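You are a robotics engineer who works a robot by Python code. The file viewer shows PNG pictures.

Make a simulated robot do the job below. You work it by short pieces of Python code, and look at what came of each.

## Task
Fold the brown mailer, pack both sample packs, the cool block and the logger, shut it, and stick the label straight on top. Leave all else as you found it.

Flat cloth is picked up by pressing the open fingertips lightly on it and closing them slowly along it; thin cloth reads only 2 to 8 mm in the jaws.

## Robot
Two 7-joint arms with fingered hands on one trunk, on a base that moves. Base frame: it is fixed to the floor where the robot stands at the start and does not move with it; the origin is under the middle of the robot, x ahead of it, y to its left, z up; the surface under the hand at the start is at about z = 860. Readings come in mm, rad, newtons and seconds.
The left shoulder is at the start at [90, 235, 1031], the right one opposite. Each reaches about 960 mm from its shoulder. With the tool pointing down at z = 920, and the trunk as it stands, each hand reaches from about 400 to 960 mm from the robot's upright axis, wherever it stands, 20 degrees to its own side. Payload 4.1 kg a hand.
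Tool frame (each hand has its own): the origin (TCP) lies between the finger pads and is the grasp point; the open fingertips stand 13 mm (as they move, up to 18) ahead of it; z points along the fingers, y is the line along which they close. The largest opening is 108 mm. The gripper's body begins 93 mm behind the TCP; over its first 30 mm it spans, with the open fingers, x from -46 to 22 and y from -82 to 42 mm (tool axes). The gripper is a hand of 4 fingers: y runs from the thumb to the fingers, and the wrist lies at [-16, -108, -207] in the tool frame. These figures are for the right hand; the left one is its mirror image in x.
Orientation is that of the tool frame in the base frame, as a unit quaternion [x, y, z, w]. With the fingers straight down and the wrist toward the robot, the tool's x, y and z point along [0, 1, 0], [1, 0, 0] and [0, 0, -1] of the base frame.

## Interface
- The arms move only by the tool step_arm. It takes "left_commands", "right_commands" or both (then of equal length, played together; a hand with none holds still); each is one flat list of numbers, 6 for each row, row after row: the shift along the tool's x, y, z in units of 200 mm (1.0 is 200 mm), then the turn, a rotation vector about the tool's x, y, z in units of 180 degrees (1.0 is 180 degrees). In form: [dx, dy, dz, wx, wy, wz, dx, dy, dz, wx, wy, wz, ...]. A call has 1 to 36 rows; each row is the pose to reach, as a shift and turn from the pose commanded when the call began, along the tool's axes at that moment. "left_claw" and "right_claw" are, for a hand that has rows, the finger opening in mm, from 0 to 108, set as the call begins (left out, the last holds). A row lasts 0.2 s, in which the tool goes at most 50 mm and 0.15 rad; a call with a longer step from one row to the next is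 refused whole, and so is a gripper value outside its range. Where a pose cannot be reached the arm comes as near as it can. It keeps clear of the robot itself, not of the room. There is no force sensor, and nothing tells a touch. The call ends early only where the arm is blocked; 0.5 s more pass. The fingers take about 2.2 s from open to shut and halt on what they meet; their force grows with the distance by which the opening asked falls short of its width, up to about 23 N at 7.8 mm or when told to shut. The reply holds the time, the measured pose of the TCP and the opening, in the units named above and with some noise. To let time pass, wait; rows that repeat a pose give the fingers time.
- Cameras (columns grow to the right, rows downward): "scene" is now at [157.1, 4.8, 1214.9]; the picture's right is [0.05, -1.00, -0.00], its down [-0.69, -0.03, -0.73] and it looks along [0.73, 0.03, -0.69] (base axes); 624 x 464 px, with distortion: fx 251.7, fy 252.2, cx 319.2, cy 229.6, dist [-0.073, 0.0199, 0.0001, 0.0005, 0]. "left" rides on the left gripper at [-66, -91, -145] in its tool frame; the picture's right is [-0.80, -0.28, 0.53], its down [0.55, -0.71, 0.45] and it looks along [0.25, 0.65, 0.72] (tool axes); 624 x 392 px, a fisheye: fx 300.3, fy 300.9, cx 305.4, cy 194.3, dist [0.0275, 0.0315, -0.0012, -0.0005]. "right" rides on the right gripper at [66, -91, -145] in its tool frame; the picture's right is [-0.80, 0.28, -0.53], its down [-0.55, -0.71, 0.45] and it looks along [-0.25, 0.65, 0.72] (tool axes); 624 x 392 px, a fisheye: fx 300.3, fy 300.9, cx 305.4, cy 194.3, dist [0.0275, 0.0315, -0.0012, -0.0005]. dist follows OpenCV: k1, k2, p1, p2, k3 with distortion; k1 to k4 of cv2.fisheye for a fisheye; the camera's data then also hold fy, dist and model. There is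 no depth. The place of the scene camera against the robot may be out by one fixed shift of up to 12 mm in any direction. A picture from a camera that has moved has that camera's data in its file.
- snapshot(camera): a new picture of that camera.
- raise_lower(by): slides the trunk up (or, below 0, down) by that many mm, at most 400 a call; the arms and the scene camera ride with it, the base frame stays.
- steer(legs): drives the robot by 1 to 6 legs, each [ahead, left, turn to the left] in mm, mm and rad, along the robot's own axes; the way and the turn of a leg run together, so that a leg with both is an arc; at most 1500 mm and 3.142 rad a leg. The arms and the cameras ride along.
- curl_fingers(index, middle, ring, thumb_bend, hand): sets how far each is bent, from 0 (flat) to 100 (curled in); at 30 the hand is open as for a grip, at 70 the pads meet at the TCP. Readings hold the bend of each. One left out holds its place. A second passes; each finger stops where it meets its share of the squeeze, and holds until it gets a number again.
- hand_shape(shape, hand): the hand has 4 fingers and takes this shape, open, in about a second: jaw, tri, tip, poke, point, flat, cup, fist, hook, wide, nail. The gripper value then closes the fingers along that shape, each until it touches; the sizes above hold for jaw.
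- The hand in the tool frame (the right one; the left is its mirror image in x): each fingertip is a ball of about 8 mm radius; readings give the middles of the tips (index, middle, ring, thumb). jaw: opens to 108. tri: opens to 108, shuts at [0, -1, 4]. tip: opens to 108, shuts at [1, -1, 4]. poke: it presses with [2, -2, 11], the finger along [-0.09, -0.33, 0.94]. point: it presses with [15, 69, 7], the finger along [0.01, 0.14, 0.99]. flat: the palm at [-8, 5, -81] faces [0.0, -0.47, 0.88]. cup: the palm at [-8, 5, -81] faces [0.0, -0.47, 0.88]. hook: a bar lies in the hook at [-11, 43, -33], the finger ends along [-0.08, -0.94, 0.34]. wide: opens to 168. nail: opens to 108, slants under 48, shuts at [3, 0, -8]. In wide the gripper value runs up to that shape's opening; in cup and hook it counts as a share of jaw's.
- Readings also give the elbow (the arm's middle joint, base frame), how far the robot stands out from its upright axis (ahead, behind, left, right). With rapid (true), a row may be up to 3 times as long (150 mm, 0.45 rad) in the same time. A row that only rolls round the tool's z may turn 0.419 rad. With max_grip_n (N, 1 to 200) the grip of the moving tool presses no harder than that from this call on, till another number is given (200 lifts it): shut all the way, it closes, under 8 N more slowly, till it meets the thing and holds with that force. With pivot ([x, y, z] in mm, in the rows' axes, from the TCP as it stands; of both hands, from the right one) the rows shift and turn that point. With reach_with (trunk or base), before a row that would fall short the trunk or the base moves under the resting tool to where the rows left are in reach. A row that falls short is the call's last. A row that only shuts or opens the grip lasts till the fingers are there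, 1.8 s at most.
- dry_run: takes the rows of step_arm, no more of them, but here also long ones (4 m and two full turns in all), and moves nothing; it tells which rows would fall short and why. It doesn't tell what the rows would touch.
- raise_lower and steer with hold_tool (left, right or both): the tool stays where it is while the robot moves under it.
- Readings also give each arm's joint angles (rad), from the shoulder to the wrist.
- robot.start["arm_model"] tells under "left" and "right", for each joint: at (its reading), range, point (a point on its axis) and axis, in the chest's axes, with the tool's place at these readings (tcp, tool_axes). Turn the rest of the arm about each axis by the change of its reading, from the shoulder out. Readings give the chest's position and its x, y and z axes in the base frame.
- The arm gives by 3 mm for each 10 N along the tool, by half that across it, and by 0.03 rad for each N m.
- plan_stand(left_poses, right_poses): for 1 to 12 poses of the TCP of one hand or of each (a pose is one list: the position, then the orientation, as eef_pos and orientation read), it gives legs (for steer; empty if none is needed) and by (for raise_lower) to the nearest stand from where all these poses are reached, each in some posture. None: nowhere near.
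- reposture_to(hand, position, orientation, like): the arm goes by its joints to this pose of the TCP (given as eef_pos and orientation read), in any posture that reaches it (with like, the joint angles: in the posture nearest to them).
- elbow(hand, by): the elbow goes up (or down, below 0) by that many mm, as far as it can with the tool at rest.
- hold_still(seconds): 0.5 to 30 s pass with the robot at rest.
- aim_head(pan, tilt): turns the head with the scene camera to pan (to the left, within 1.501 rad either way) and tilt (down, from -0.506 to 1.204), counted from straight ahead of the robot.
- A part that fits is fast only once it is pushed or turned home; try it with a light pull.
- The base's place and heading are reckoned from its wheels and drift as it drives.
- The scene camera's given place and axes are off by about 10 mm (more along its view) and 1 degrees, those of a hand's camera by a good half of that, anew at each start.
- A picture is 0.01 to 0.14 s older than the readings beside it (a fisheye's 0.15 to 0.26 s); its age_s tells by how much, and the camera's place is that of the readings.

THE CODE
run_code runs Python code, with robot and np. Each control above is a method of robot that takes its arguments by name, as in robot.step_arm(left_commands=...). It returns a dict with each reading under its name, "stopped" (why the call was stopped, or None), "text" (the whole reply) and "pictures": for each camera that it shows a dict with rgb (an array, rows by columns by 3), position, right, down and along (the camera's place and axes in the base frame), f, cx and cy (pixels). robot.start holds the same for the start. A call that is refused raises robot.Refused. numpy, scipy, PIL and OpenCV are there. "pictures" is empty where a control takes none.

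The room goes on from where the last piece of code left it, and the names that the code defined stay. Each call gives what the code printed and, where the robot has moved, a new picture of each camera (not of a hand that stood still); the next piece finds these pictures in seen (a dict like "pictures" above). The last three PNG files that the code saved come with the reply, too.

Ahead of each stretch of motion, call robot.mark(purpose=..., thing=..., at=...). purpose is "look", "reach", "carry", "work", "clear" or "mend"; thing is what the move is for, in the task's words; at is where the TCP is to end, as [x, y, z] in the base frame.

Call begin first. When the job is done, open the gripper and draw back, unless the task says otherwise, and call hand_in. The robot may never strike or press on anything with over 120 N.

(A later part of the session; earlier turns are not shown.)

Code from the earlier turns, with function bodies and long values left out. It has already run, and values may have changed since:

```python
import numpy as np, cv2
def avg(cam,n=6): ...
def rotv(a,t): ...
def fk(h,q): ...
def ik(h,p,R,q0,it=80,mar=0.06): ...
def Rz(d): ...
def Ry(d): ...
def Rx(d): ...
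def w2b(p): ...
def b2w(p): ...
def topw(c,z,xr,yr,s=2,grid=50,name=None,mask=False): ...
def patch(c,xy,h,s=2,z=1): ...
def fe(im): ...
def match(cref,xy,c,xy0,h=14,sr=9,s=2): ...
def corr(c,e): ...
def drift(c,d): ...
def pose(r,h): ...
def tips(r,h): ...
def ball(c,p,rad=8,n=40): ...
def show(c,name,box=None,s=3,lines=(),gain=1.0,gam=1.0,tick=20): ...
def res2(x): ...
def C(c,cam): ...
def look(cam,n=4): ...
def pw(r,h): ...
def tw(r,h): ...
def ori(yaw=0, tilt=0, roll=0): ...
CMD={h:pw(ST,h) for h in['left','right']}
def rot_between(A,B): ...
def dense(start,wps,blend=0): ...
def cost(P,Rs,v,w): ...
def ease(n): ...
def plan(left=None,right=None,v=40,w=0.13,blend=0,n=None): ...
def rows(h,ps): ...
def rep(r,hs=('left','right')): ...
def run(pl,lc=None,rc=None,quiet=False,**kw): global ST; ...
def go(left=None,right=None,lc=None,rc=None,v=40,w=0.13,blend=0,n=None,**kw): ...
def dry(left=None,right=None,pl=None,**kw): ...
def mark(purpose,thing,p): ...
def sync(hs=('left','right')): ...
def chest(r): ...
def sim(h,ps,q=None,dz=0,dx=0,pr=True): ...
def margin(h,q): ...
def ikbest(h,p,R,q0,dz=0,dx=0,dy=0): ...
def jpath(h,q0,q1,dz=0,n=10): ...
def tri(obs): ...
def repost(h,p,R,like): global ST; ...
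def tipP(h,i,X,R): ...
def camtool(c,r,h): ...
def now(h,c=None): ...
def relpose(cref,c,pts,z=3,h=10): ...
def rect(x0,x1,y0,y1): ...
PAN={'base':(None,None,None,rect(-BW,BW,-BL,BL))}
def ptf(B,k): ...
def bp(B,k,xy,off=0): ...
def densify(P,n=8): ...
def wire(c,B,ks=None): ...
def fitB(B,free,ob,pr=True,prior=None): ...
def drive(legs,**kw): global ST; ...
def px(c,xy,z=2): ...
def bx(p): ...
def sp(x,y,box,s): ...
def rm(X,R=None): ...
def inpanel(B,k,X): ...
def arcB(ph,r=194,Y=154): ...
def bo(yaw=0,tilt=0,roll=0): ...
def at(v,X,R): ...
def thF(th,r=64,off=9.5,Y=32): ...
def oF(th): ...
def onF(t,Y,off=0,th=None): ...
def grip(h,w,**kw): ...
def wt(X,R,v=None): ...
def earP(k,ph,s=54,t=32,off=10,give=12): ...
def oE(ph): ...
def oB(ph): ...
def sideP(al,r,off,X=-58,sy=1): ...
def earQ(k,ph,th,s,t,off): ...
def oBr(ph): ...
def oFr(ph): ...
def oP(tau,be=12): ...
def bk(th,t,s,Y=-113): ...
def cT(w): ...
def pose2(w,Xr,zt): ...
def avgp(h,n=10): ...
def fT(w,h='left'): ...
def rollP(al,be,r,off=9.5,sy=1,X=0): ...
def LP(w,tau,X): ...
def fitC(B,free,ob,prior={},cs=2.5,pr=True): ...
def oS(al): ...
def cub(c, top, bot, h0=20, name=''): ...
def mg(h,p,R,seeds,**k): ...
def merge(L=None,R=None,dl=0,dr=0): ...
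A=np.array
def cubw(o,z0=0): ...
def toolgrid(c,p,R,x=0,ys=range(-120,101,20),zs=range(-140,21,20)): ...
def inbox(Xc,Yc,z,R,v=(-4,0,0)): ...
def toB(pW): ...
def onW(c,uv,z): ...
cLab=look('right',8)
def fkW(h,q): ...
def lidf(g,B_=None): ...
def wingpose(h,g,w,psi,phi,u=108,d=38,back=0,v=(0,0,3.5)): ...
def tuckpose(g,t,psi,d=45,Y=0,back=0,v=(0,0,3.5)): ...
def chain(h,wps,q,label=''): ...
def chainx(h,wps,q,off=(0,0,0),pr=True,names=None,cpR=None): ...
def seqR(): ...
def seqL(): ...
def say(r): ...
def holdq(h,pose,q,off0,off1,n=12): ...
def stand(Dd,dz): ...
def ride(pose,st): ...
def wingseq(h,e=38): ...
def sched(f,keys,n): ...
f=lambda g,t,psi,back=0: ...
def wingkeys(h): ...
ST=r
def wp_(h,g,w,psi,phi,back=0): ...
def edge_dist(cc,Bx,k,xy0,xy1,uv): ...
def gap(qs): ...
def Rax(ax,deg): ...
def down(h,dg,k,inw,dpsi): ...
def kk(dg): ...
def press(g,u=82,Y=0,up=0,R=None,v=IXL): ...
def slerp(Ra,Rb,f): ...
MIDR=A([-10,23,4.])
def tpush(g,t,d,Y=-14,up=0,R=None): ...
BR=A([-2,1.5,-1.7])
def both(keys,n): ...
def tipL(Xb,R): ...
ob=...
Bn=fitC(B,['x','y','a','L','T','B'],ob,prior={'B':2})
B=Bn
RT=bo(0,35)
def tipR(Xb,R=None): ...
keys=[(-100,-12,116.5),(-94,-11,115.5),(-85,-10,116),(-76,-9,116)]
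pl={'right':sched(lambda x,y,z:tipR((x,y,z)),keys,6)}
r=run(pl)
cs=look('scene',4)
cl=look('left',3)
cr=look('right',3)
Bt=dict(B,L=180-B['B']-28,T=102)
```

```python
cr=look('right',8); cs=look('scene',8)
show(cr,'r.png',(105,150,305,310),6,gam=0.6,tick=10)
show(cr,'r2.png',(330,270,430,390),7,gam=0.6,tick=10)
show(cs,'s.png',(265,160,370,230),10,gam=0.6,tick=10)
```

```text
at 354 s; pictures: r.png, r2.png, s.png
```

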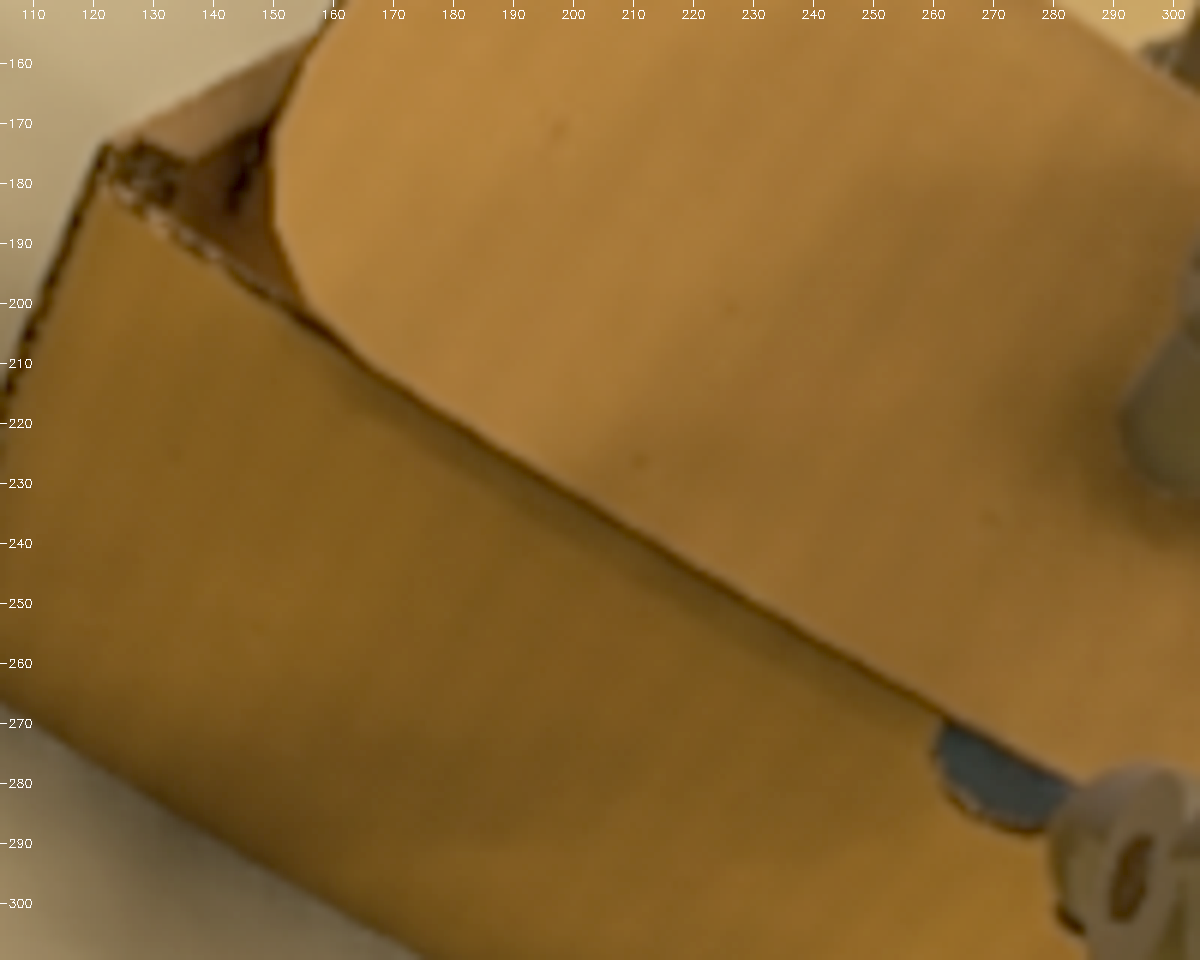

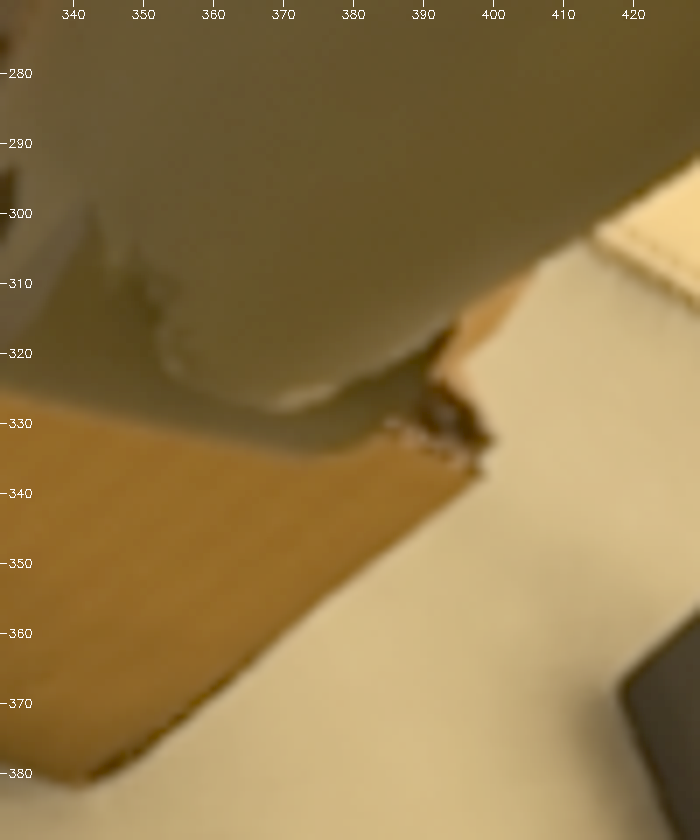

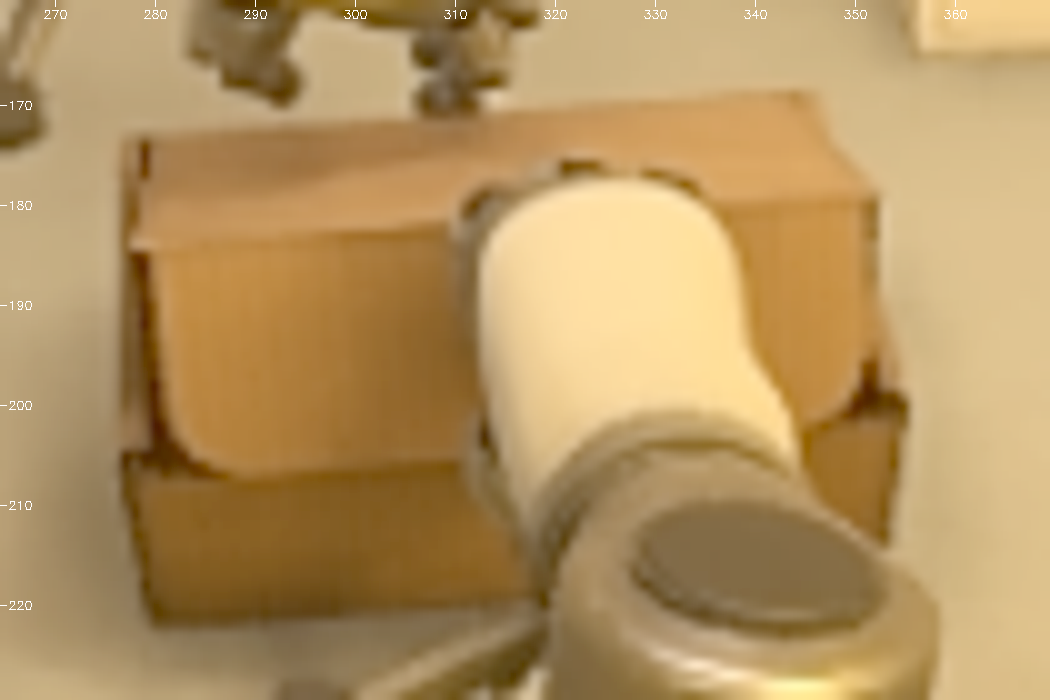

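```python
ob=[(cr,'L',(303,107),(194.5,95)),(cr,'T',(370,87),(166,211)),(cr,'F',(-152.5,114.7),(123,180)),(cr,'F',(-152.5,-114.7),(398,336)),(cr,'F',(-142,0),(272,287)),(cr,'base',(-79,119),(92,255)),(cr,'base',(-79,-119),(342,381)),
    (cl,'L',(154,107),(381,363)),(cl,'L',(303,107),(590,40)),(cl,'L',(154,-107),(278,118)),
    (cs,'L',(303,107),(278.2,184)),(cs,'L',(303,-107),(352.3,179)),(cs,'L',(154,107),(279.5,173.3)),(cs,'L',(154,-107),(344.5,168.8)),(cs,'base',(-79,119),(279.5,222)),(cs,'T',(370,87),(288,206.8)),(cs,'F',(-152.5,114.7),(277.5,206.5)),(cs,'F',(-152.5,-114.7),(354.5,201))]
Bn=fitC(B,['x','y','a','L','T','B','F'],ob,prior={'B':2,'F':3})
print('gamma',180-Bn['B']-Bn['L'])
B=Bn
for nm,k,xy in [('tuck tip','T',(370,0)),('front top','F',(-152.5,50)),('hinge','L',(154,0)),('lid front','L',(303,0))]: print(nm,toB(bp(B,k,xy)).round(1))
show(cr,'r.png',(80,80,420,392),3.5,lines=wire(cr,B,['L','T','F']),gam=0.7)
print(toB([-131.8,-70.2,118.1]))
```

```text
{'x': -50.6, 'y': -54.2, 'a': 4.7, 'L': 61.1, 'T': 98.8, 'B': 94.0, 'F': 82.1} z 1.8 cam [('right', array([2.7, 0.3, 0.4])), ('left', array([-1.7, -0.6,  0.6])), ('scene', array([-0.6,  0.3, -1. ]))] res [ 0.3  0.1 -2.4 -8.   0.8  2.5  0.5  0.1 -2.3 -1.2  0.2  1.9  0.9 -0.2 -4.5 -1.5  0.2 -0.   0.6  3.3 -0.3  0.8  0.4 -0.   0.4 -0.1 -1.7 -0.2  0.2  0.2 -0.6 -1.7  0.6
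  0.8  0.1 -0.1]
gamma 24.94553173361424
tuck tip [-82.1   0.   77.1]
front top [-87.3  50.   76.6]
hinge [71.6 -0.  78.6]
lid front [-63.5   0.  141.5]
[-82.22  -9.32 118.1 ]
at 354 s; pictures: r.png
```

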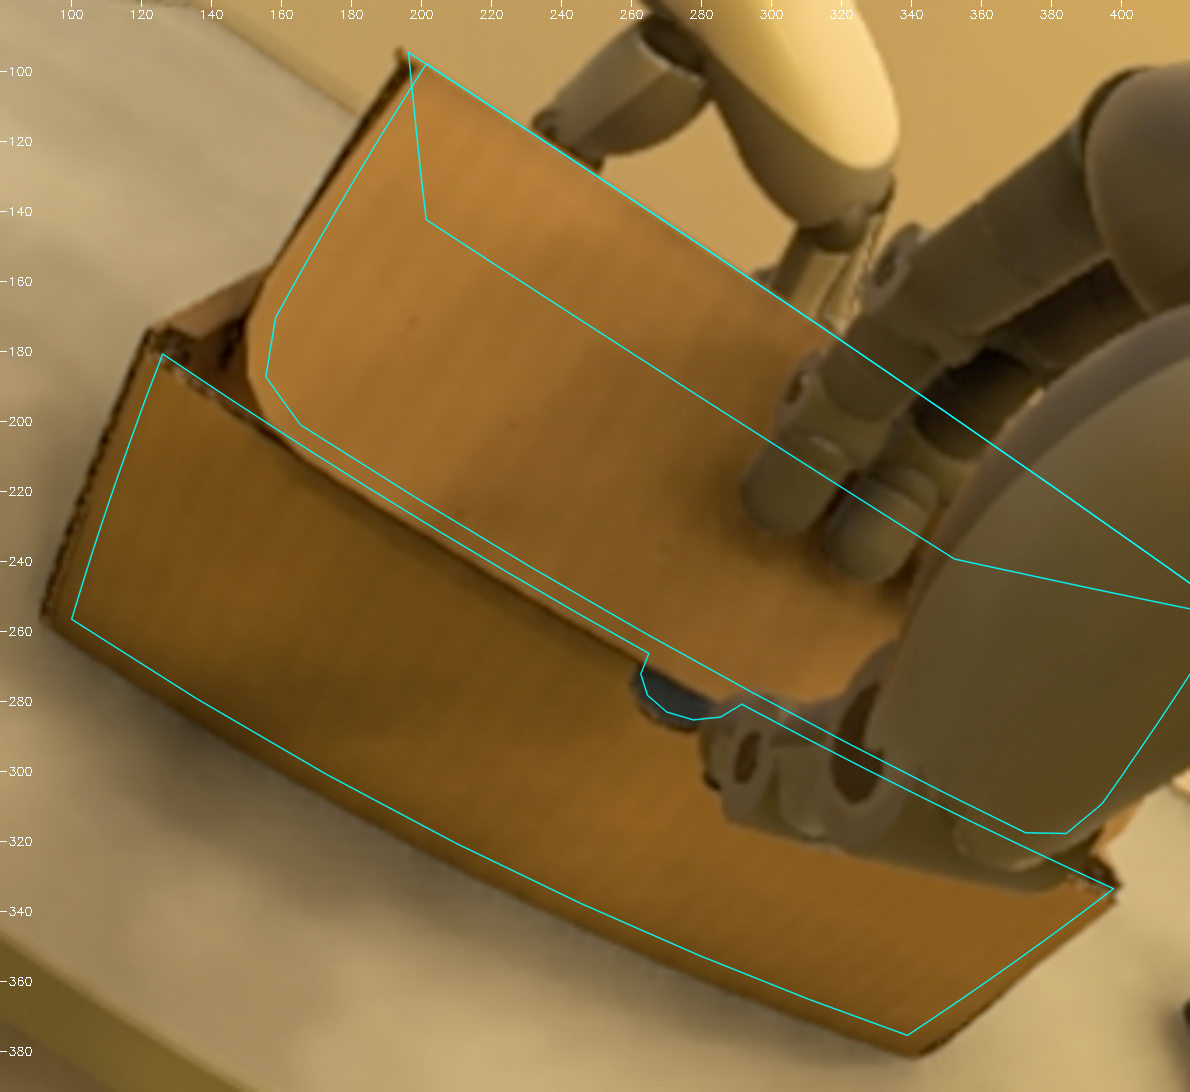

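```python
p0,R0=CMD['right']
D=Rz(B['a'])
keys=[(0,0,0),(2.5,0,4.5),(6,0,8),(9,0,9)]
pl={'right':sched(lambda x,y,z:(p0+D@A([x,y,z]),R0),keys,4)}
mark('work','mailer tuck flap',pl['right'][-1][0])
r=run(pl); say(r)
cs=look('scene',6); cl=look('left',3); cr=look('right',6)
show(cs,'s.png',(265,160,370,230),10,gam=0.7)
show(cr,'r.png',(80,60,420,392),3.3,gam=0.7)
show(cl,'l.png',None,2,gam=0.7)
```

```text
t 355.0 rows 4
right tcp [-143.1  -62.   117.6] err [-0.2 -2.1  4.2] [ 0.5 -0.3 -0.4] w 30.9 q [ 0.75  0.44 -1.15  1.77 -0.38 -1.23  1.42] elb [-493. -397.  175.]
   tips [[-121.8, -52.7, 126.7], [-121.9, -70.6, 128.4], [-123.0, -88.7, 131.7], [-160.8, -64.0, 101.5]]
at 355 s; pictures: scene, right, s.png, r.png, l.png
```

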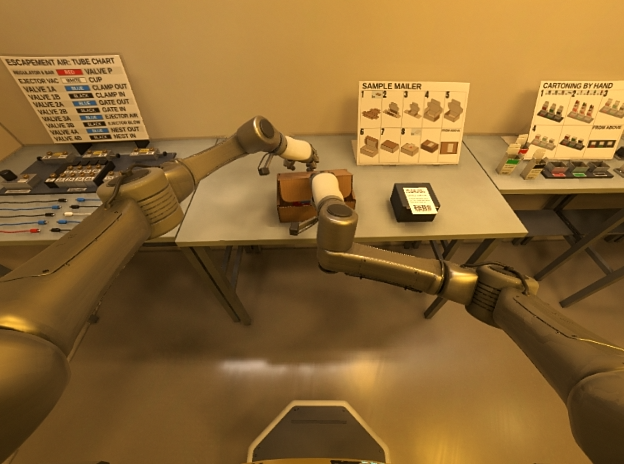

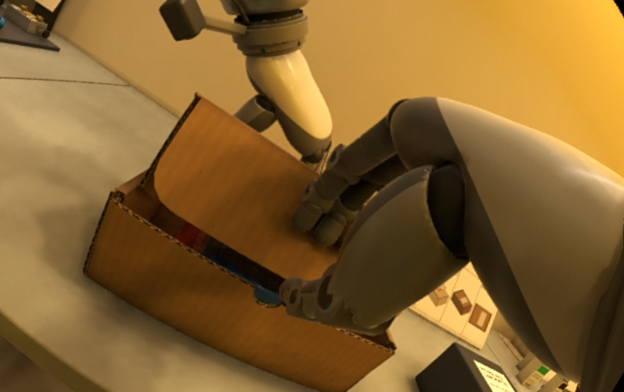

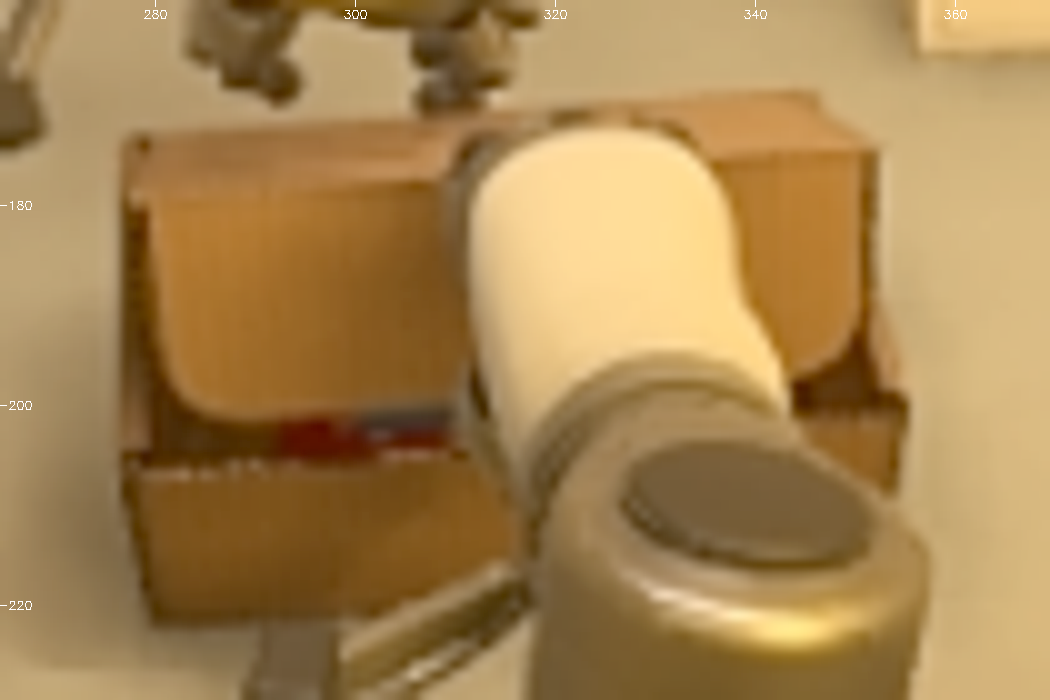

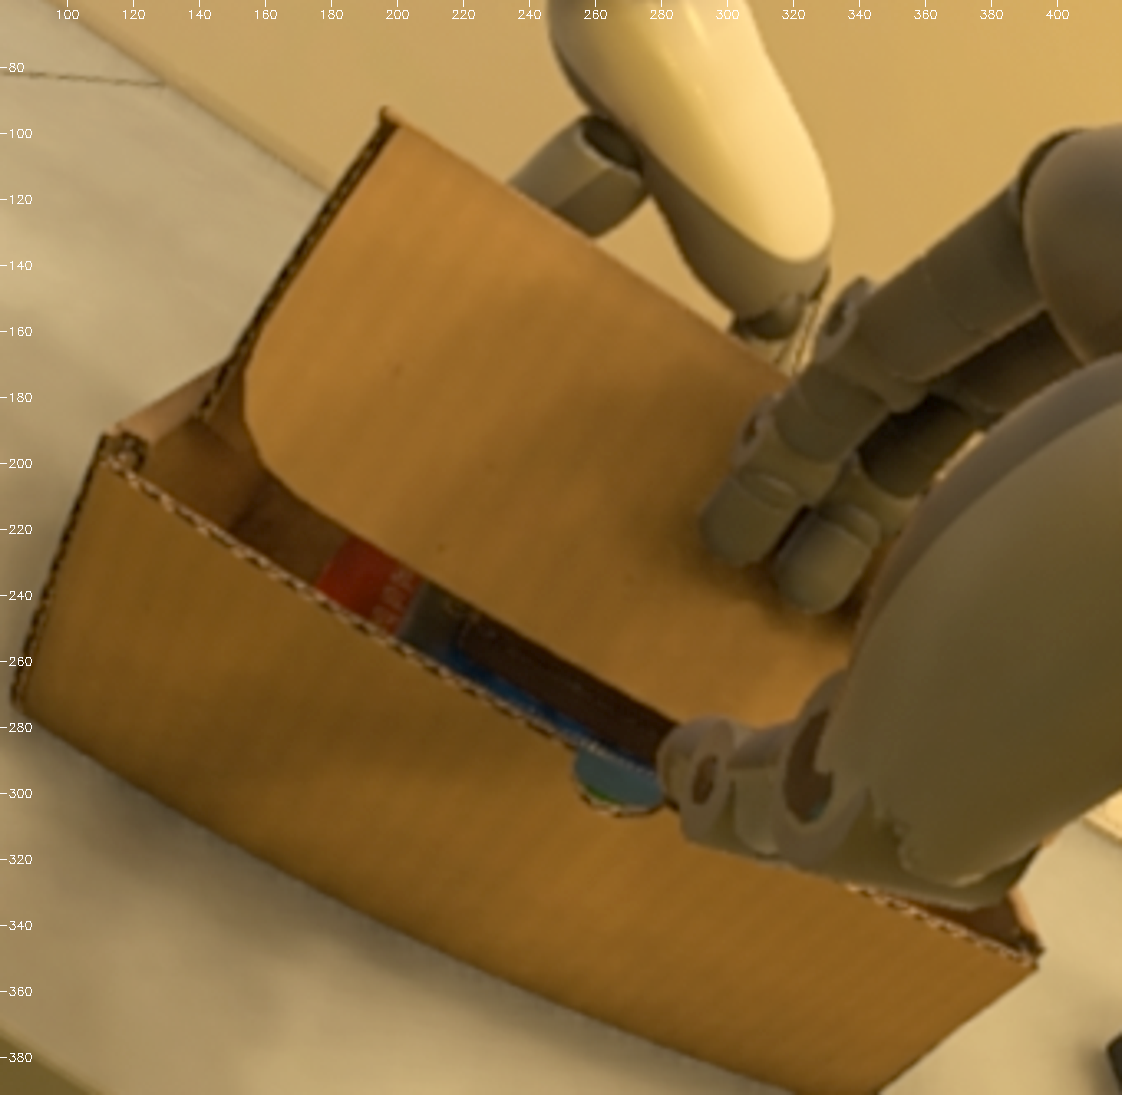

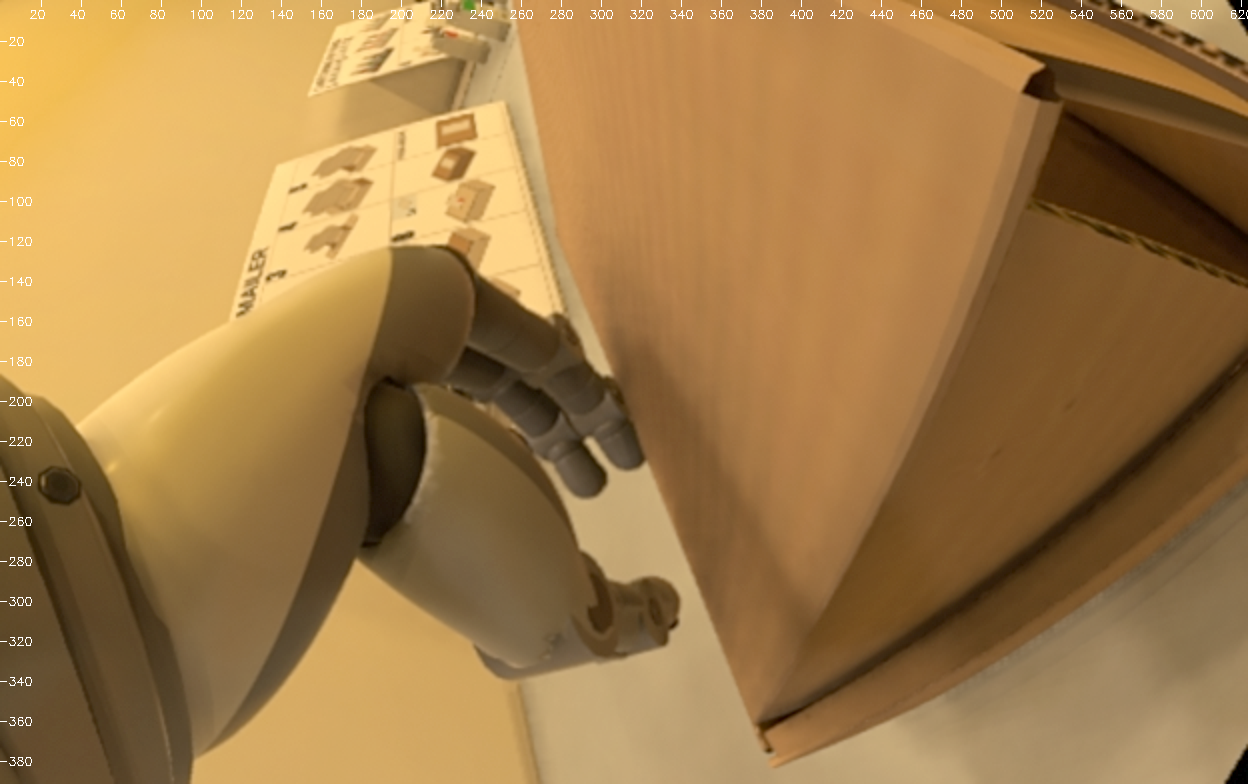

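```python
ob=[(cr,'L',(303,107),(196.5,93)),(cr,'T',(370,87),(170,210)),(cr,'F',(-152.5,114.7),(112,198)),(cr,'F',(-152.5,-114.7),(393,351)),(cr,'F',(-142,0),(267,305.5)),(cr,'base',(-79,119),(83,272)),
    (cl,'L',(154,107),(381,363)),(cl,'L',(303,107),(521,40)),(cl,'L',(154,-107),(278,118)),
    (cs,'L',(303,107),(277.8,179.3)),(cs,'L',(303,-107),(352,174.3)),(cs,'L',(154,107),(279.5,173.3)),(cs,'L',(154,-107),(344.5,168.8)),(cs,'base',(-79,119),(279.5,222)),(cs,'T',(370,87),(287.5,201.5)),(cs,'F',(-152.5,114.7),(277.5,206.5)),(cs,'F',(-152.5,-114.7),(354.5,201))]
Bn=fitC(B,['x','y','a','L','T','B','F'],ob,prior={'B':2,'F':3})
print('gamma',180-Bn['B']-Bn['L'])
B=Bn
for nm,k,xy in [('tuck tip','T',(370,0)),('front top','F',(-152.5,50)),('hinge','L',(154,0)),('lid front','L',(303,0))]: print(nm,toB(bp(B,k,xy)).round(1))
print(toB([-121.9,-70.6,128.4]))
show(cl,'l.png',(440,0,624,150),6,gam=0.7,lines=wire(cl,B,['L','T','F'])+[(wire(cl,dict(B,T=95),['T'])[0],(255,0,0)),(wire(cl,dict(B,T=115),['T'])[0],(0,255,0))])
show(cl,'l2.png',(440,0,624,150),6,gam=0.7)
show(cr,'r.png',(80,80,420,392),3.5,lines=wire(cr,B,['L','T','F']),gam=0.7)
```

```text
{'x': -49.3, 'y': -53.9, 'a': 4.7, 'L': 55.1, 'T': 106.4, 'B': 94.6, 'F': 82.6} z 1.8 cam [('right', array([3.9, 1.4, 0.4])), ('left', array([-3.4, -2. , -0.4])), ('scene', array([-0.2,  0.4, -0.5]))] res [ 0.3 -0.2 -4.3 -7.9  1.1  2.6  0.8  0.5 -4.4 -1.7  0.7  1.1 -4.2 -0.7  0.2 -0.1  0.9  3.7 -0.4  0.7  0.6 -0.   0.4  0.1 -1.7 -0.1  0.2  0.1 -0.5 -1.2  0.6  0.6  0.
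 -0.3]
gamma 30.344485714388718
tuck tip [-73.8  -0.   88.8]
front top [-86.7  50.   76.7]
hinge [70.9 -0.  78.6]
lid front [-57.7  -0.  153.8]
[-73.69 -10.77 128.4 ]
at 355 s; pictures: l.png, l2.png, r.png
```

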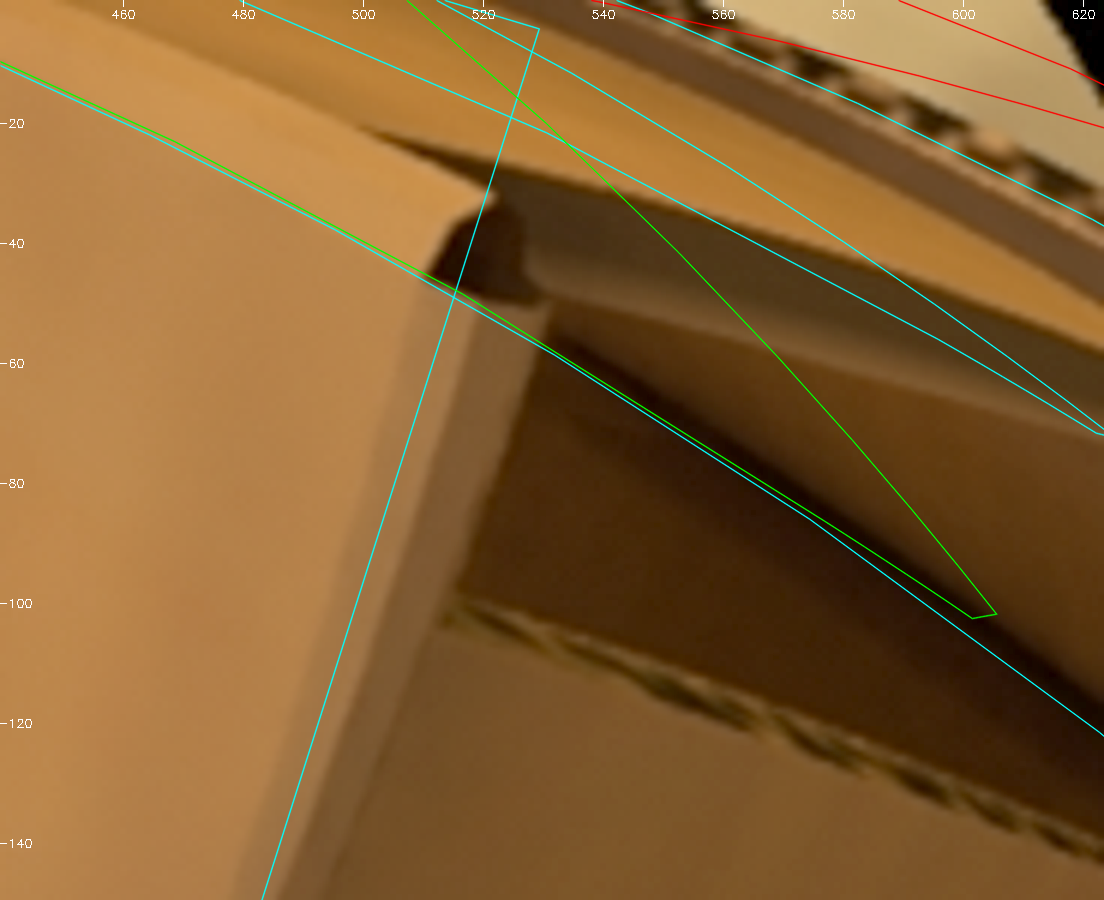

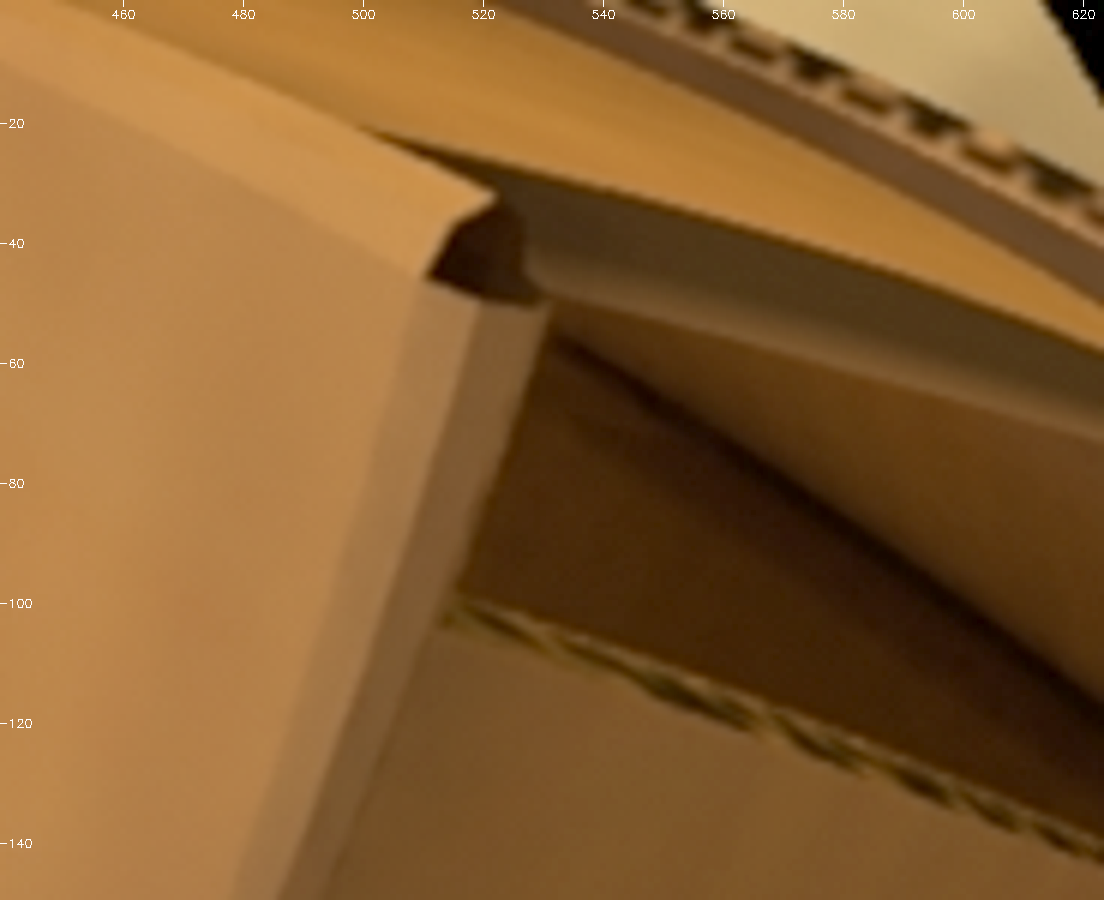

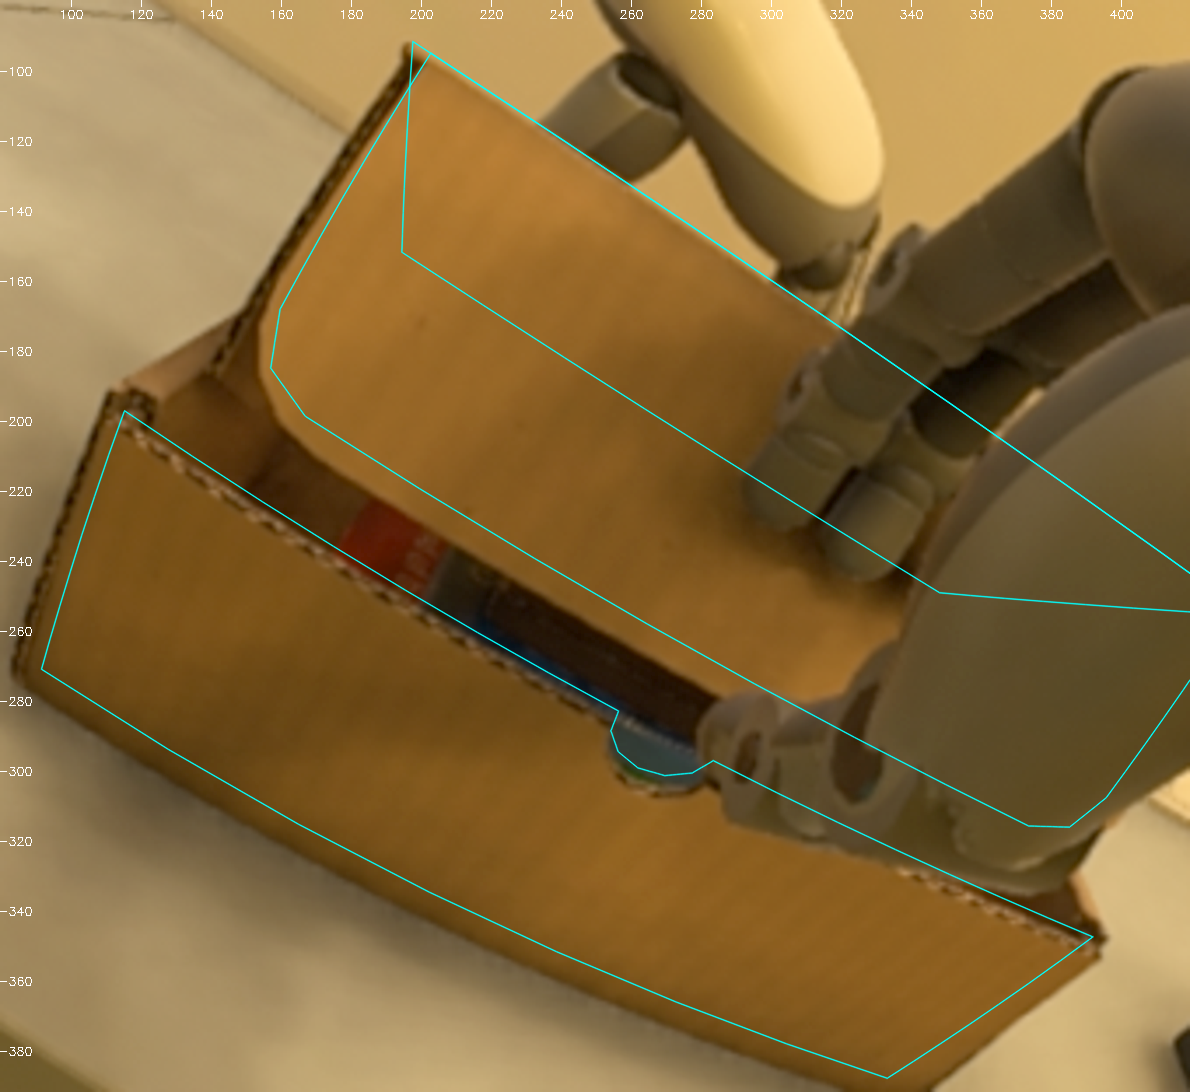

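```python
p0,R0=CMD['right']
D=Rz(B['a'])
keys=[(0,0,0),(-3.5,0,-12),(-7.5,0,-24),(-9,0,-30)]
pl={'right':sched(lambda x,y,z:(p0+D@A([x,y,z]),R0),keys,6)}
mark('work','mailer lid and tuck flap',pl['right'][-1][0])
r=run(pl); say(r)
cs=look('scene',6); cl=look('left',3); cr=look('right',6)
show(cs,'s.png',(265,160,370,230),10,gam=0.7)
show(cr,'r.png',(80,60,420,392),3.3,gam=0.7)
show(cl,'l.png',None,2,gam=0.7)
```

```text
t 356.8 rows 6
right tcp [-153.8  -61.1   88.6] err [-2.  -0.5  5.2] [ 0.7 -0.5 -0.5] w 29.2 q [ 0.7   0.43 -1.18  1.73 -0.45 -1.2   1.48] elb [-507. -392.  159.]
   tips [[-132.1, -51.0, 99.2], [-134.8, -69.4, 96.7], [-133.8, -87.9, 102.7], [-171.4, -63.1, 72.5]]
at 357 s; pictures: scene, right, s.png, r.png, l.png
```

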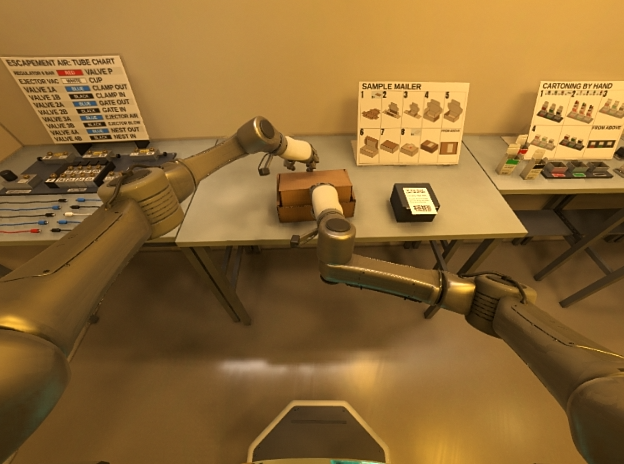

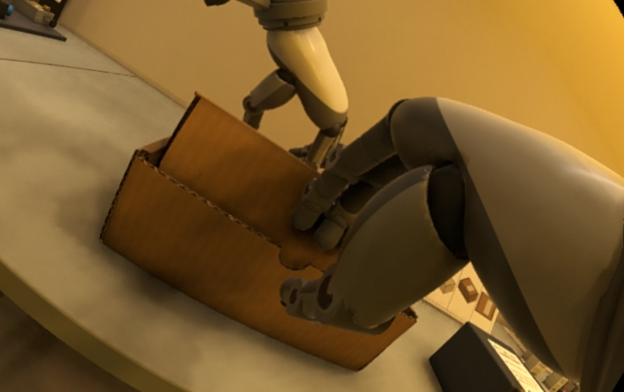

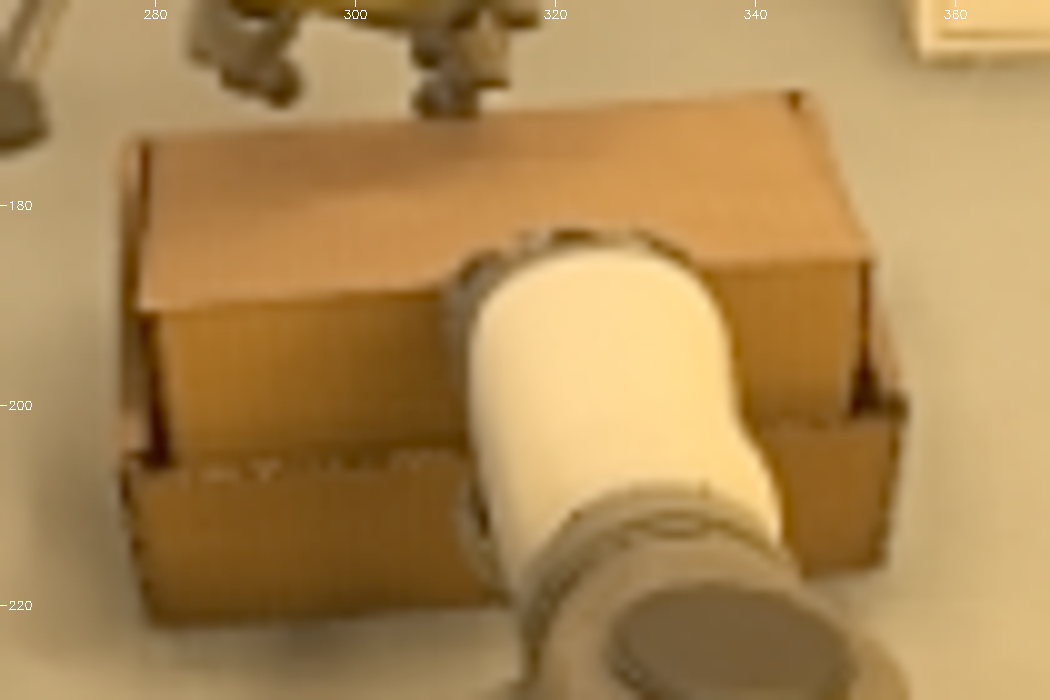

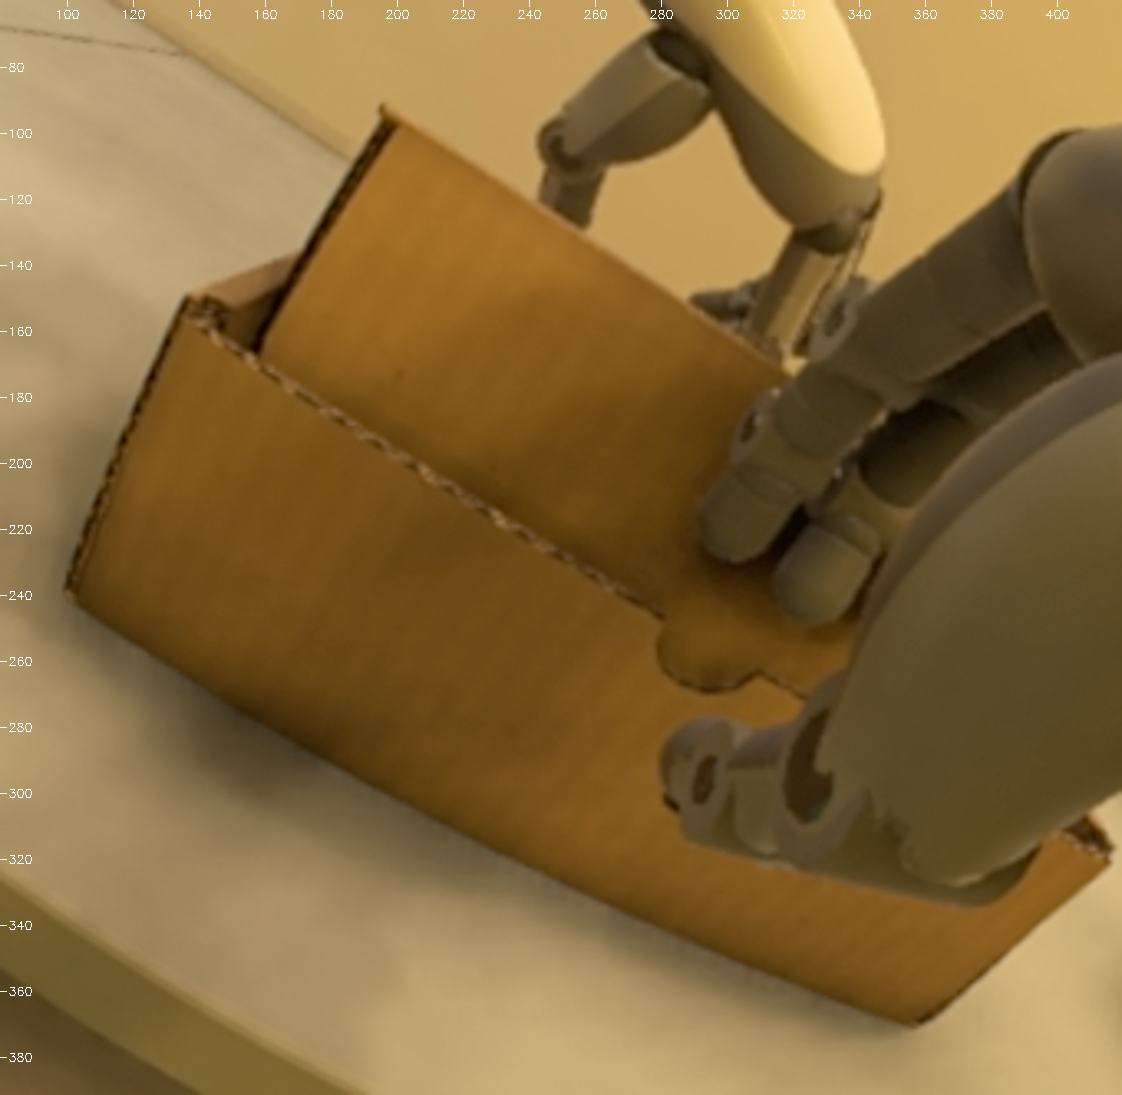

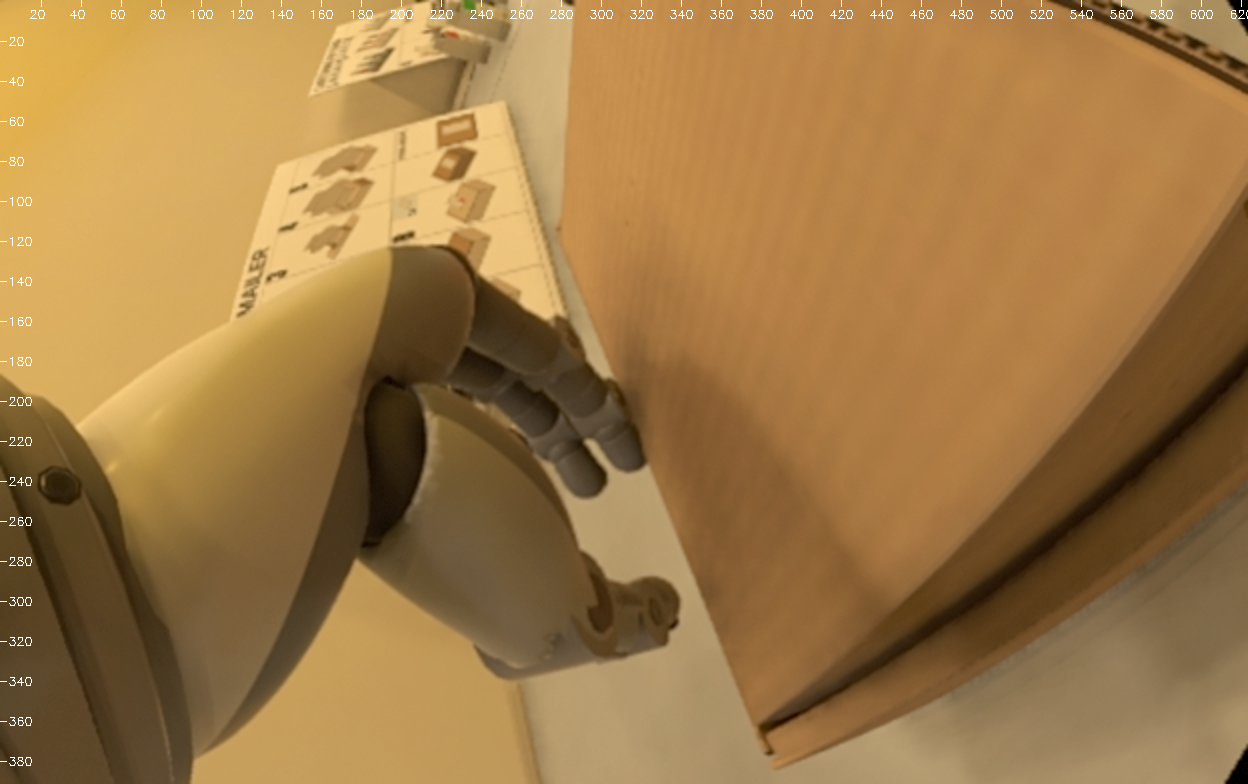

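```python
print([ (j['range']) for j in robot.start['arm_model']['right']['joints']] if 'joints' in robot.start['arm_model']['right'] else robot.start['arm_model']['right'].keys())
show(cs,'s.png',(380,170,450,230),14,gam=0.8,tick=10)
show(cLab,'lab.png',None,2,gam=0.8)
```

```text
dict_keys(['at', 'range', 'point', 'axis', 'slides', 'tcp', 'tool_axes'])
at 357 s; pictures: s.png, lab.png
```

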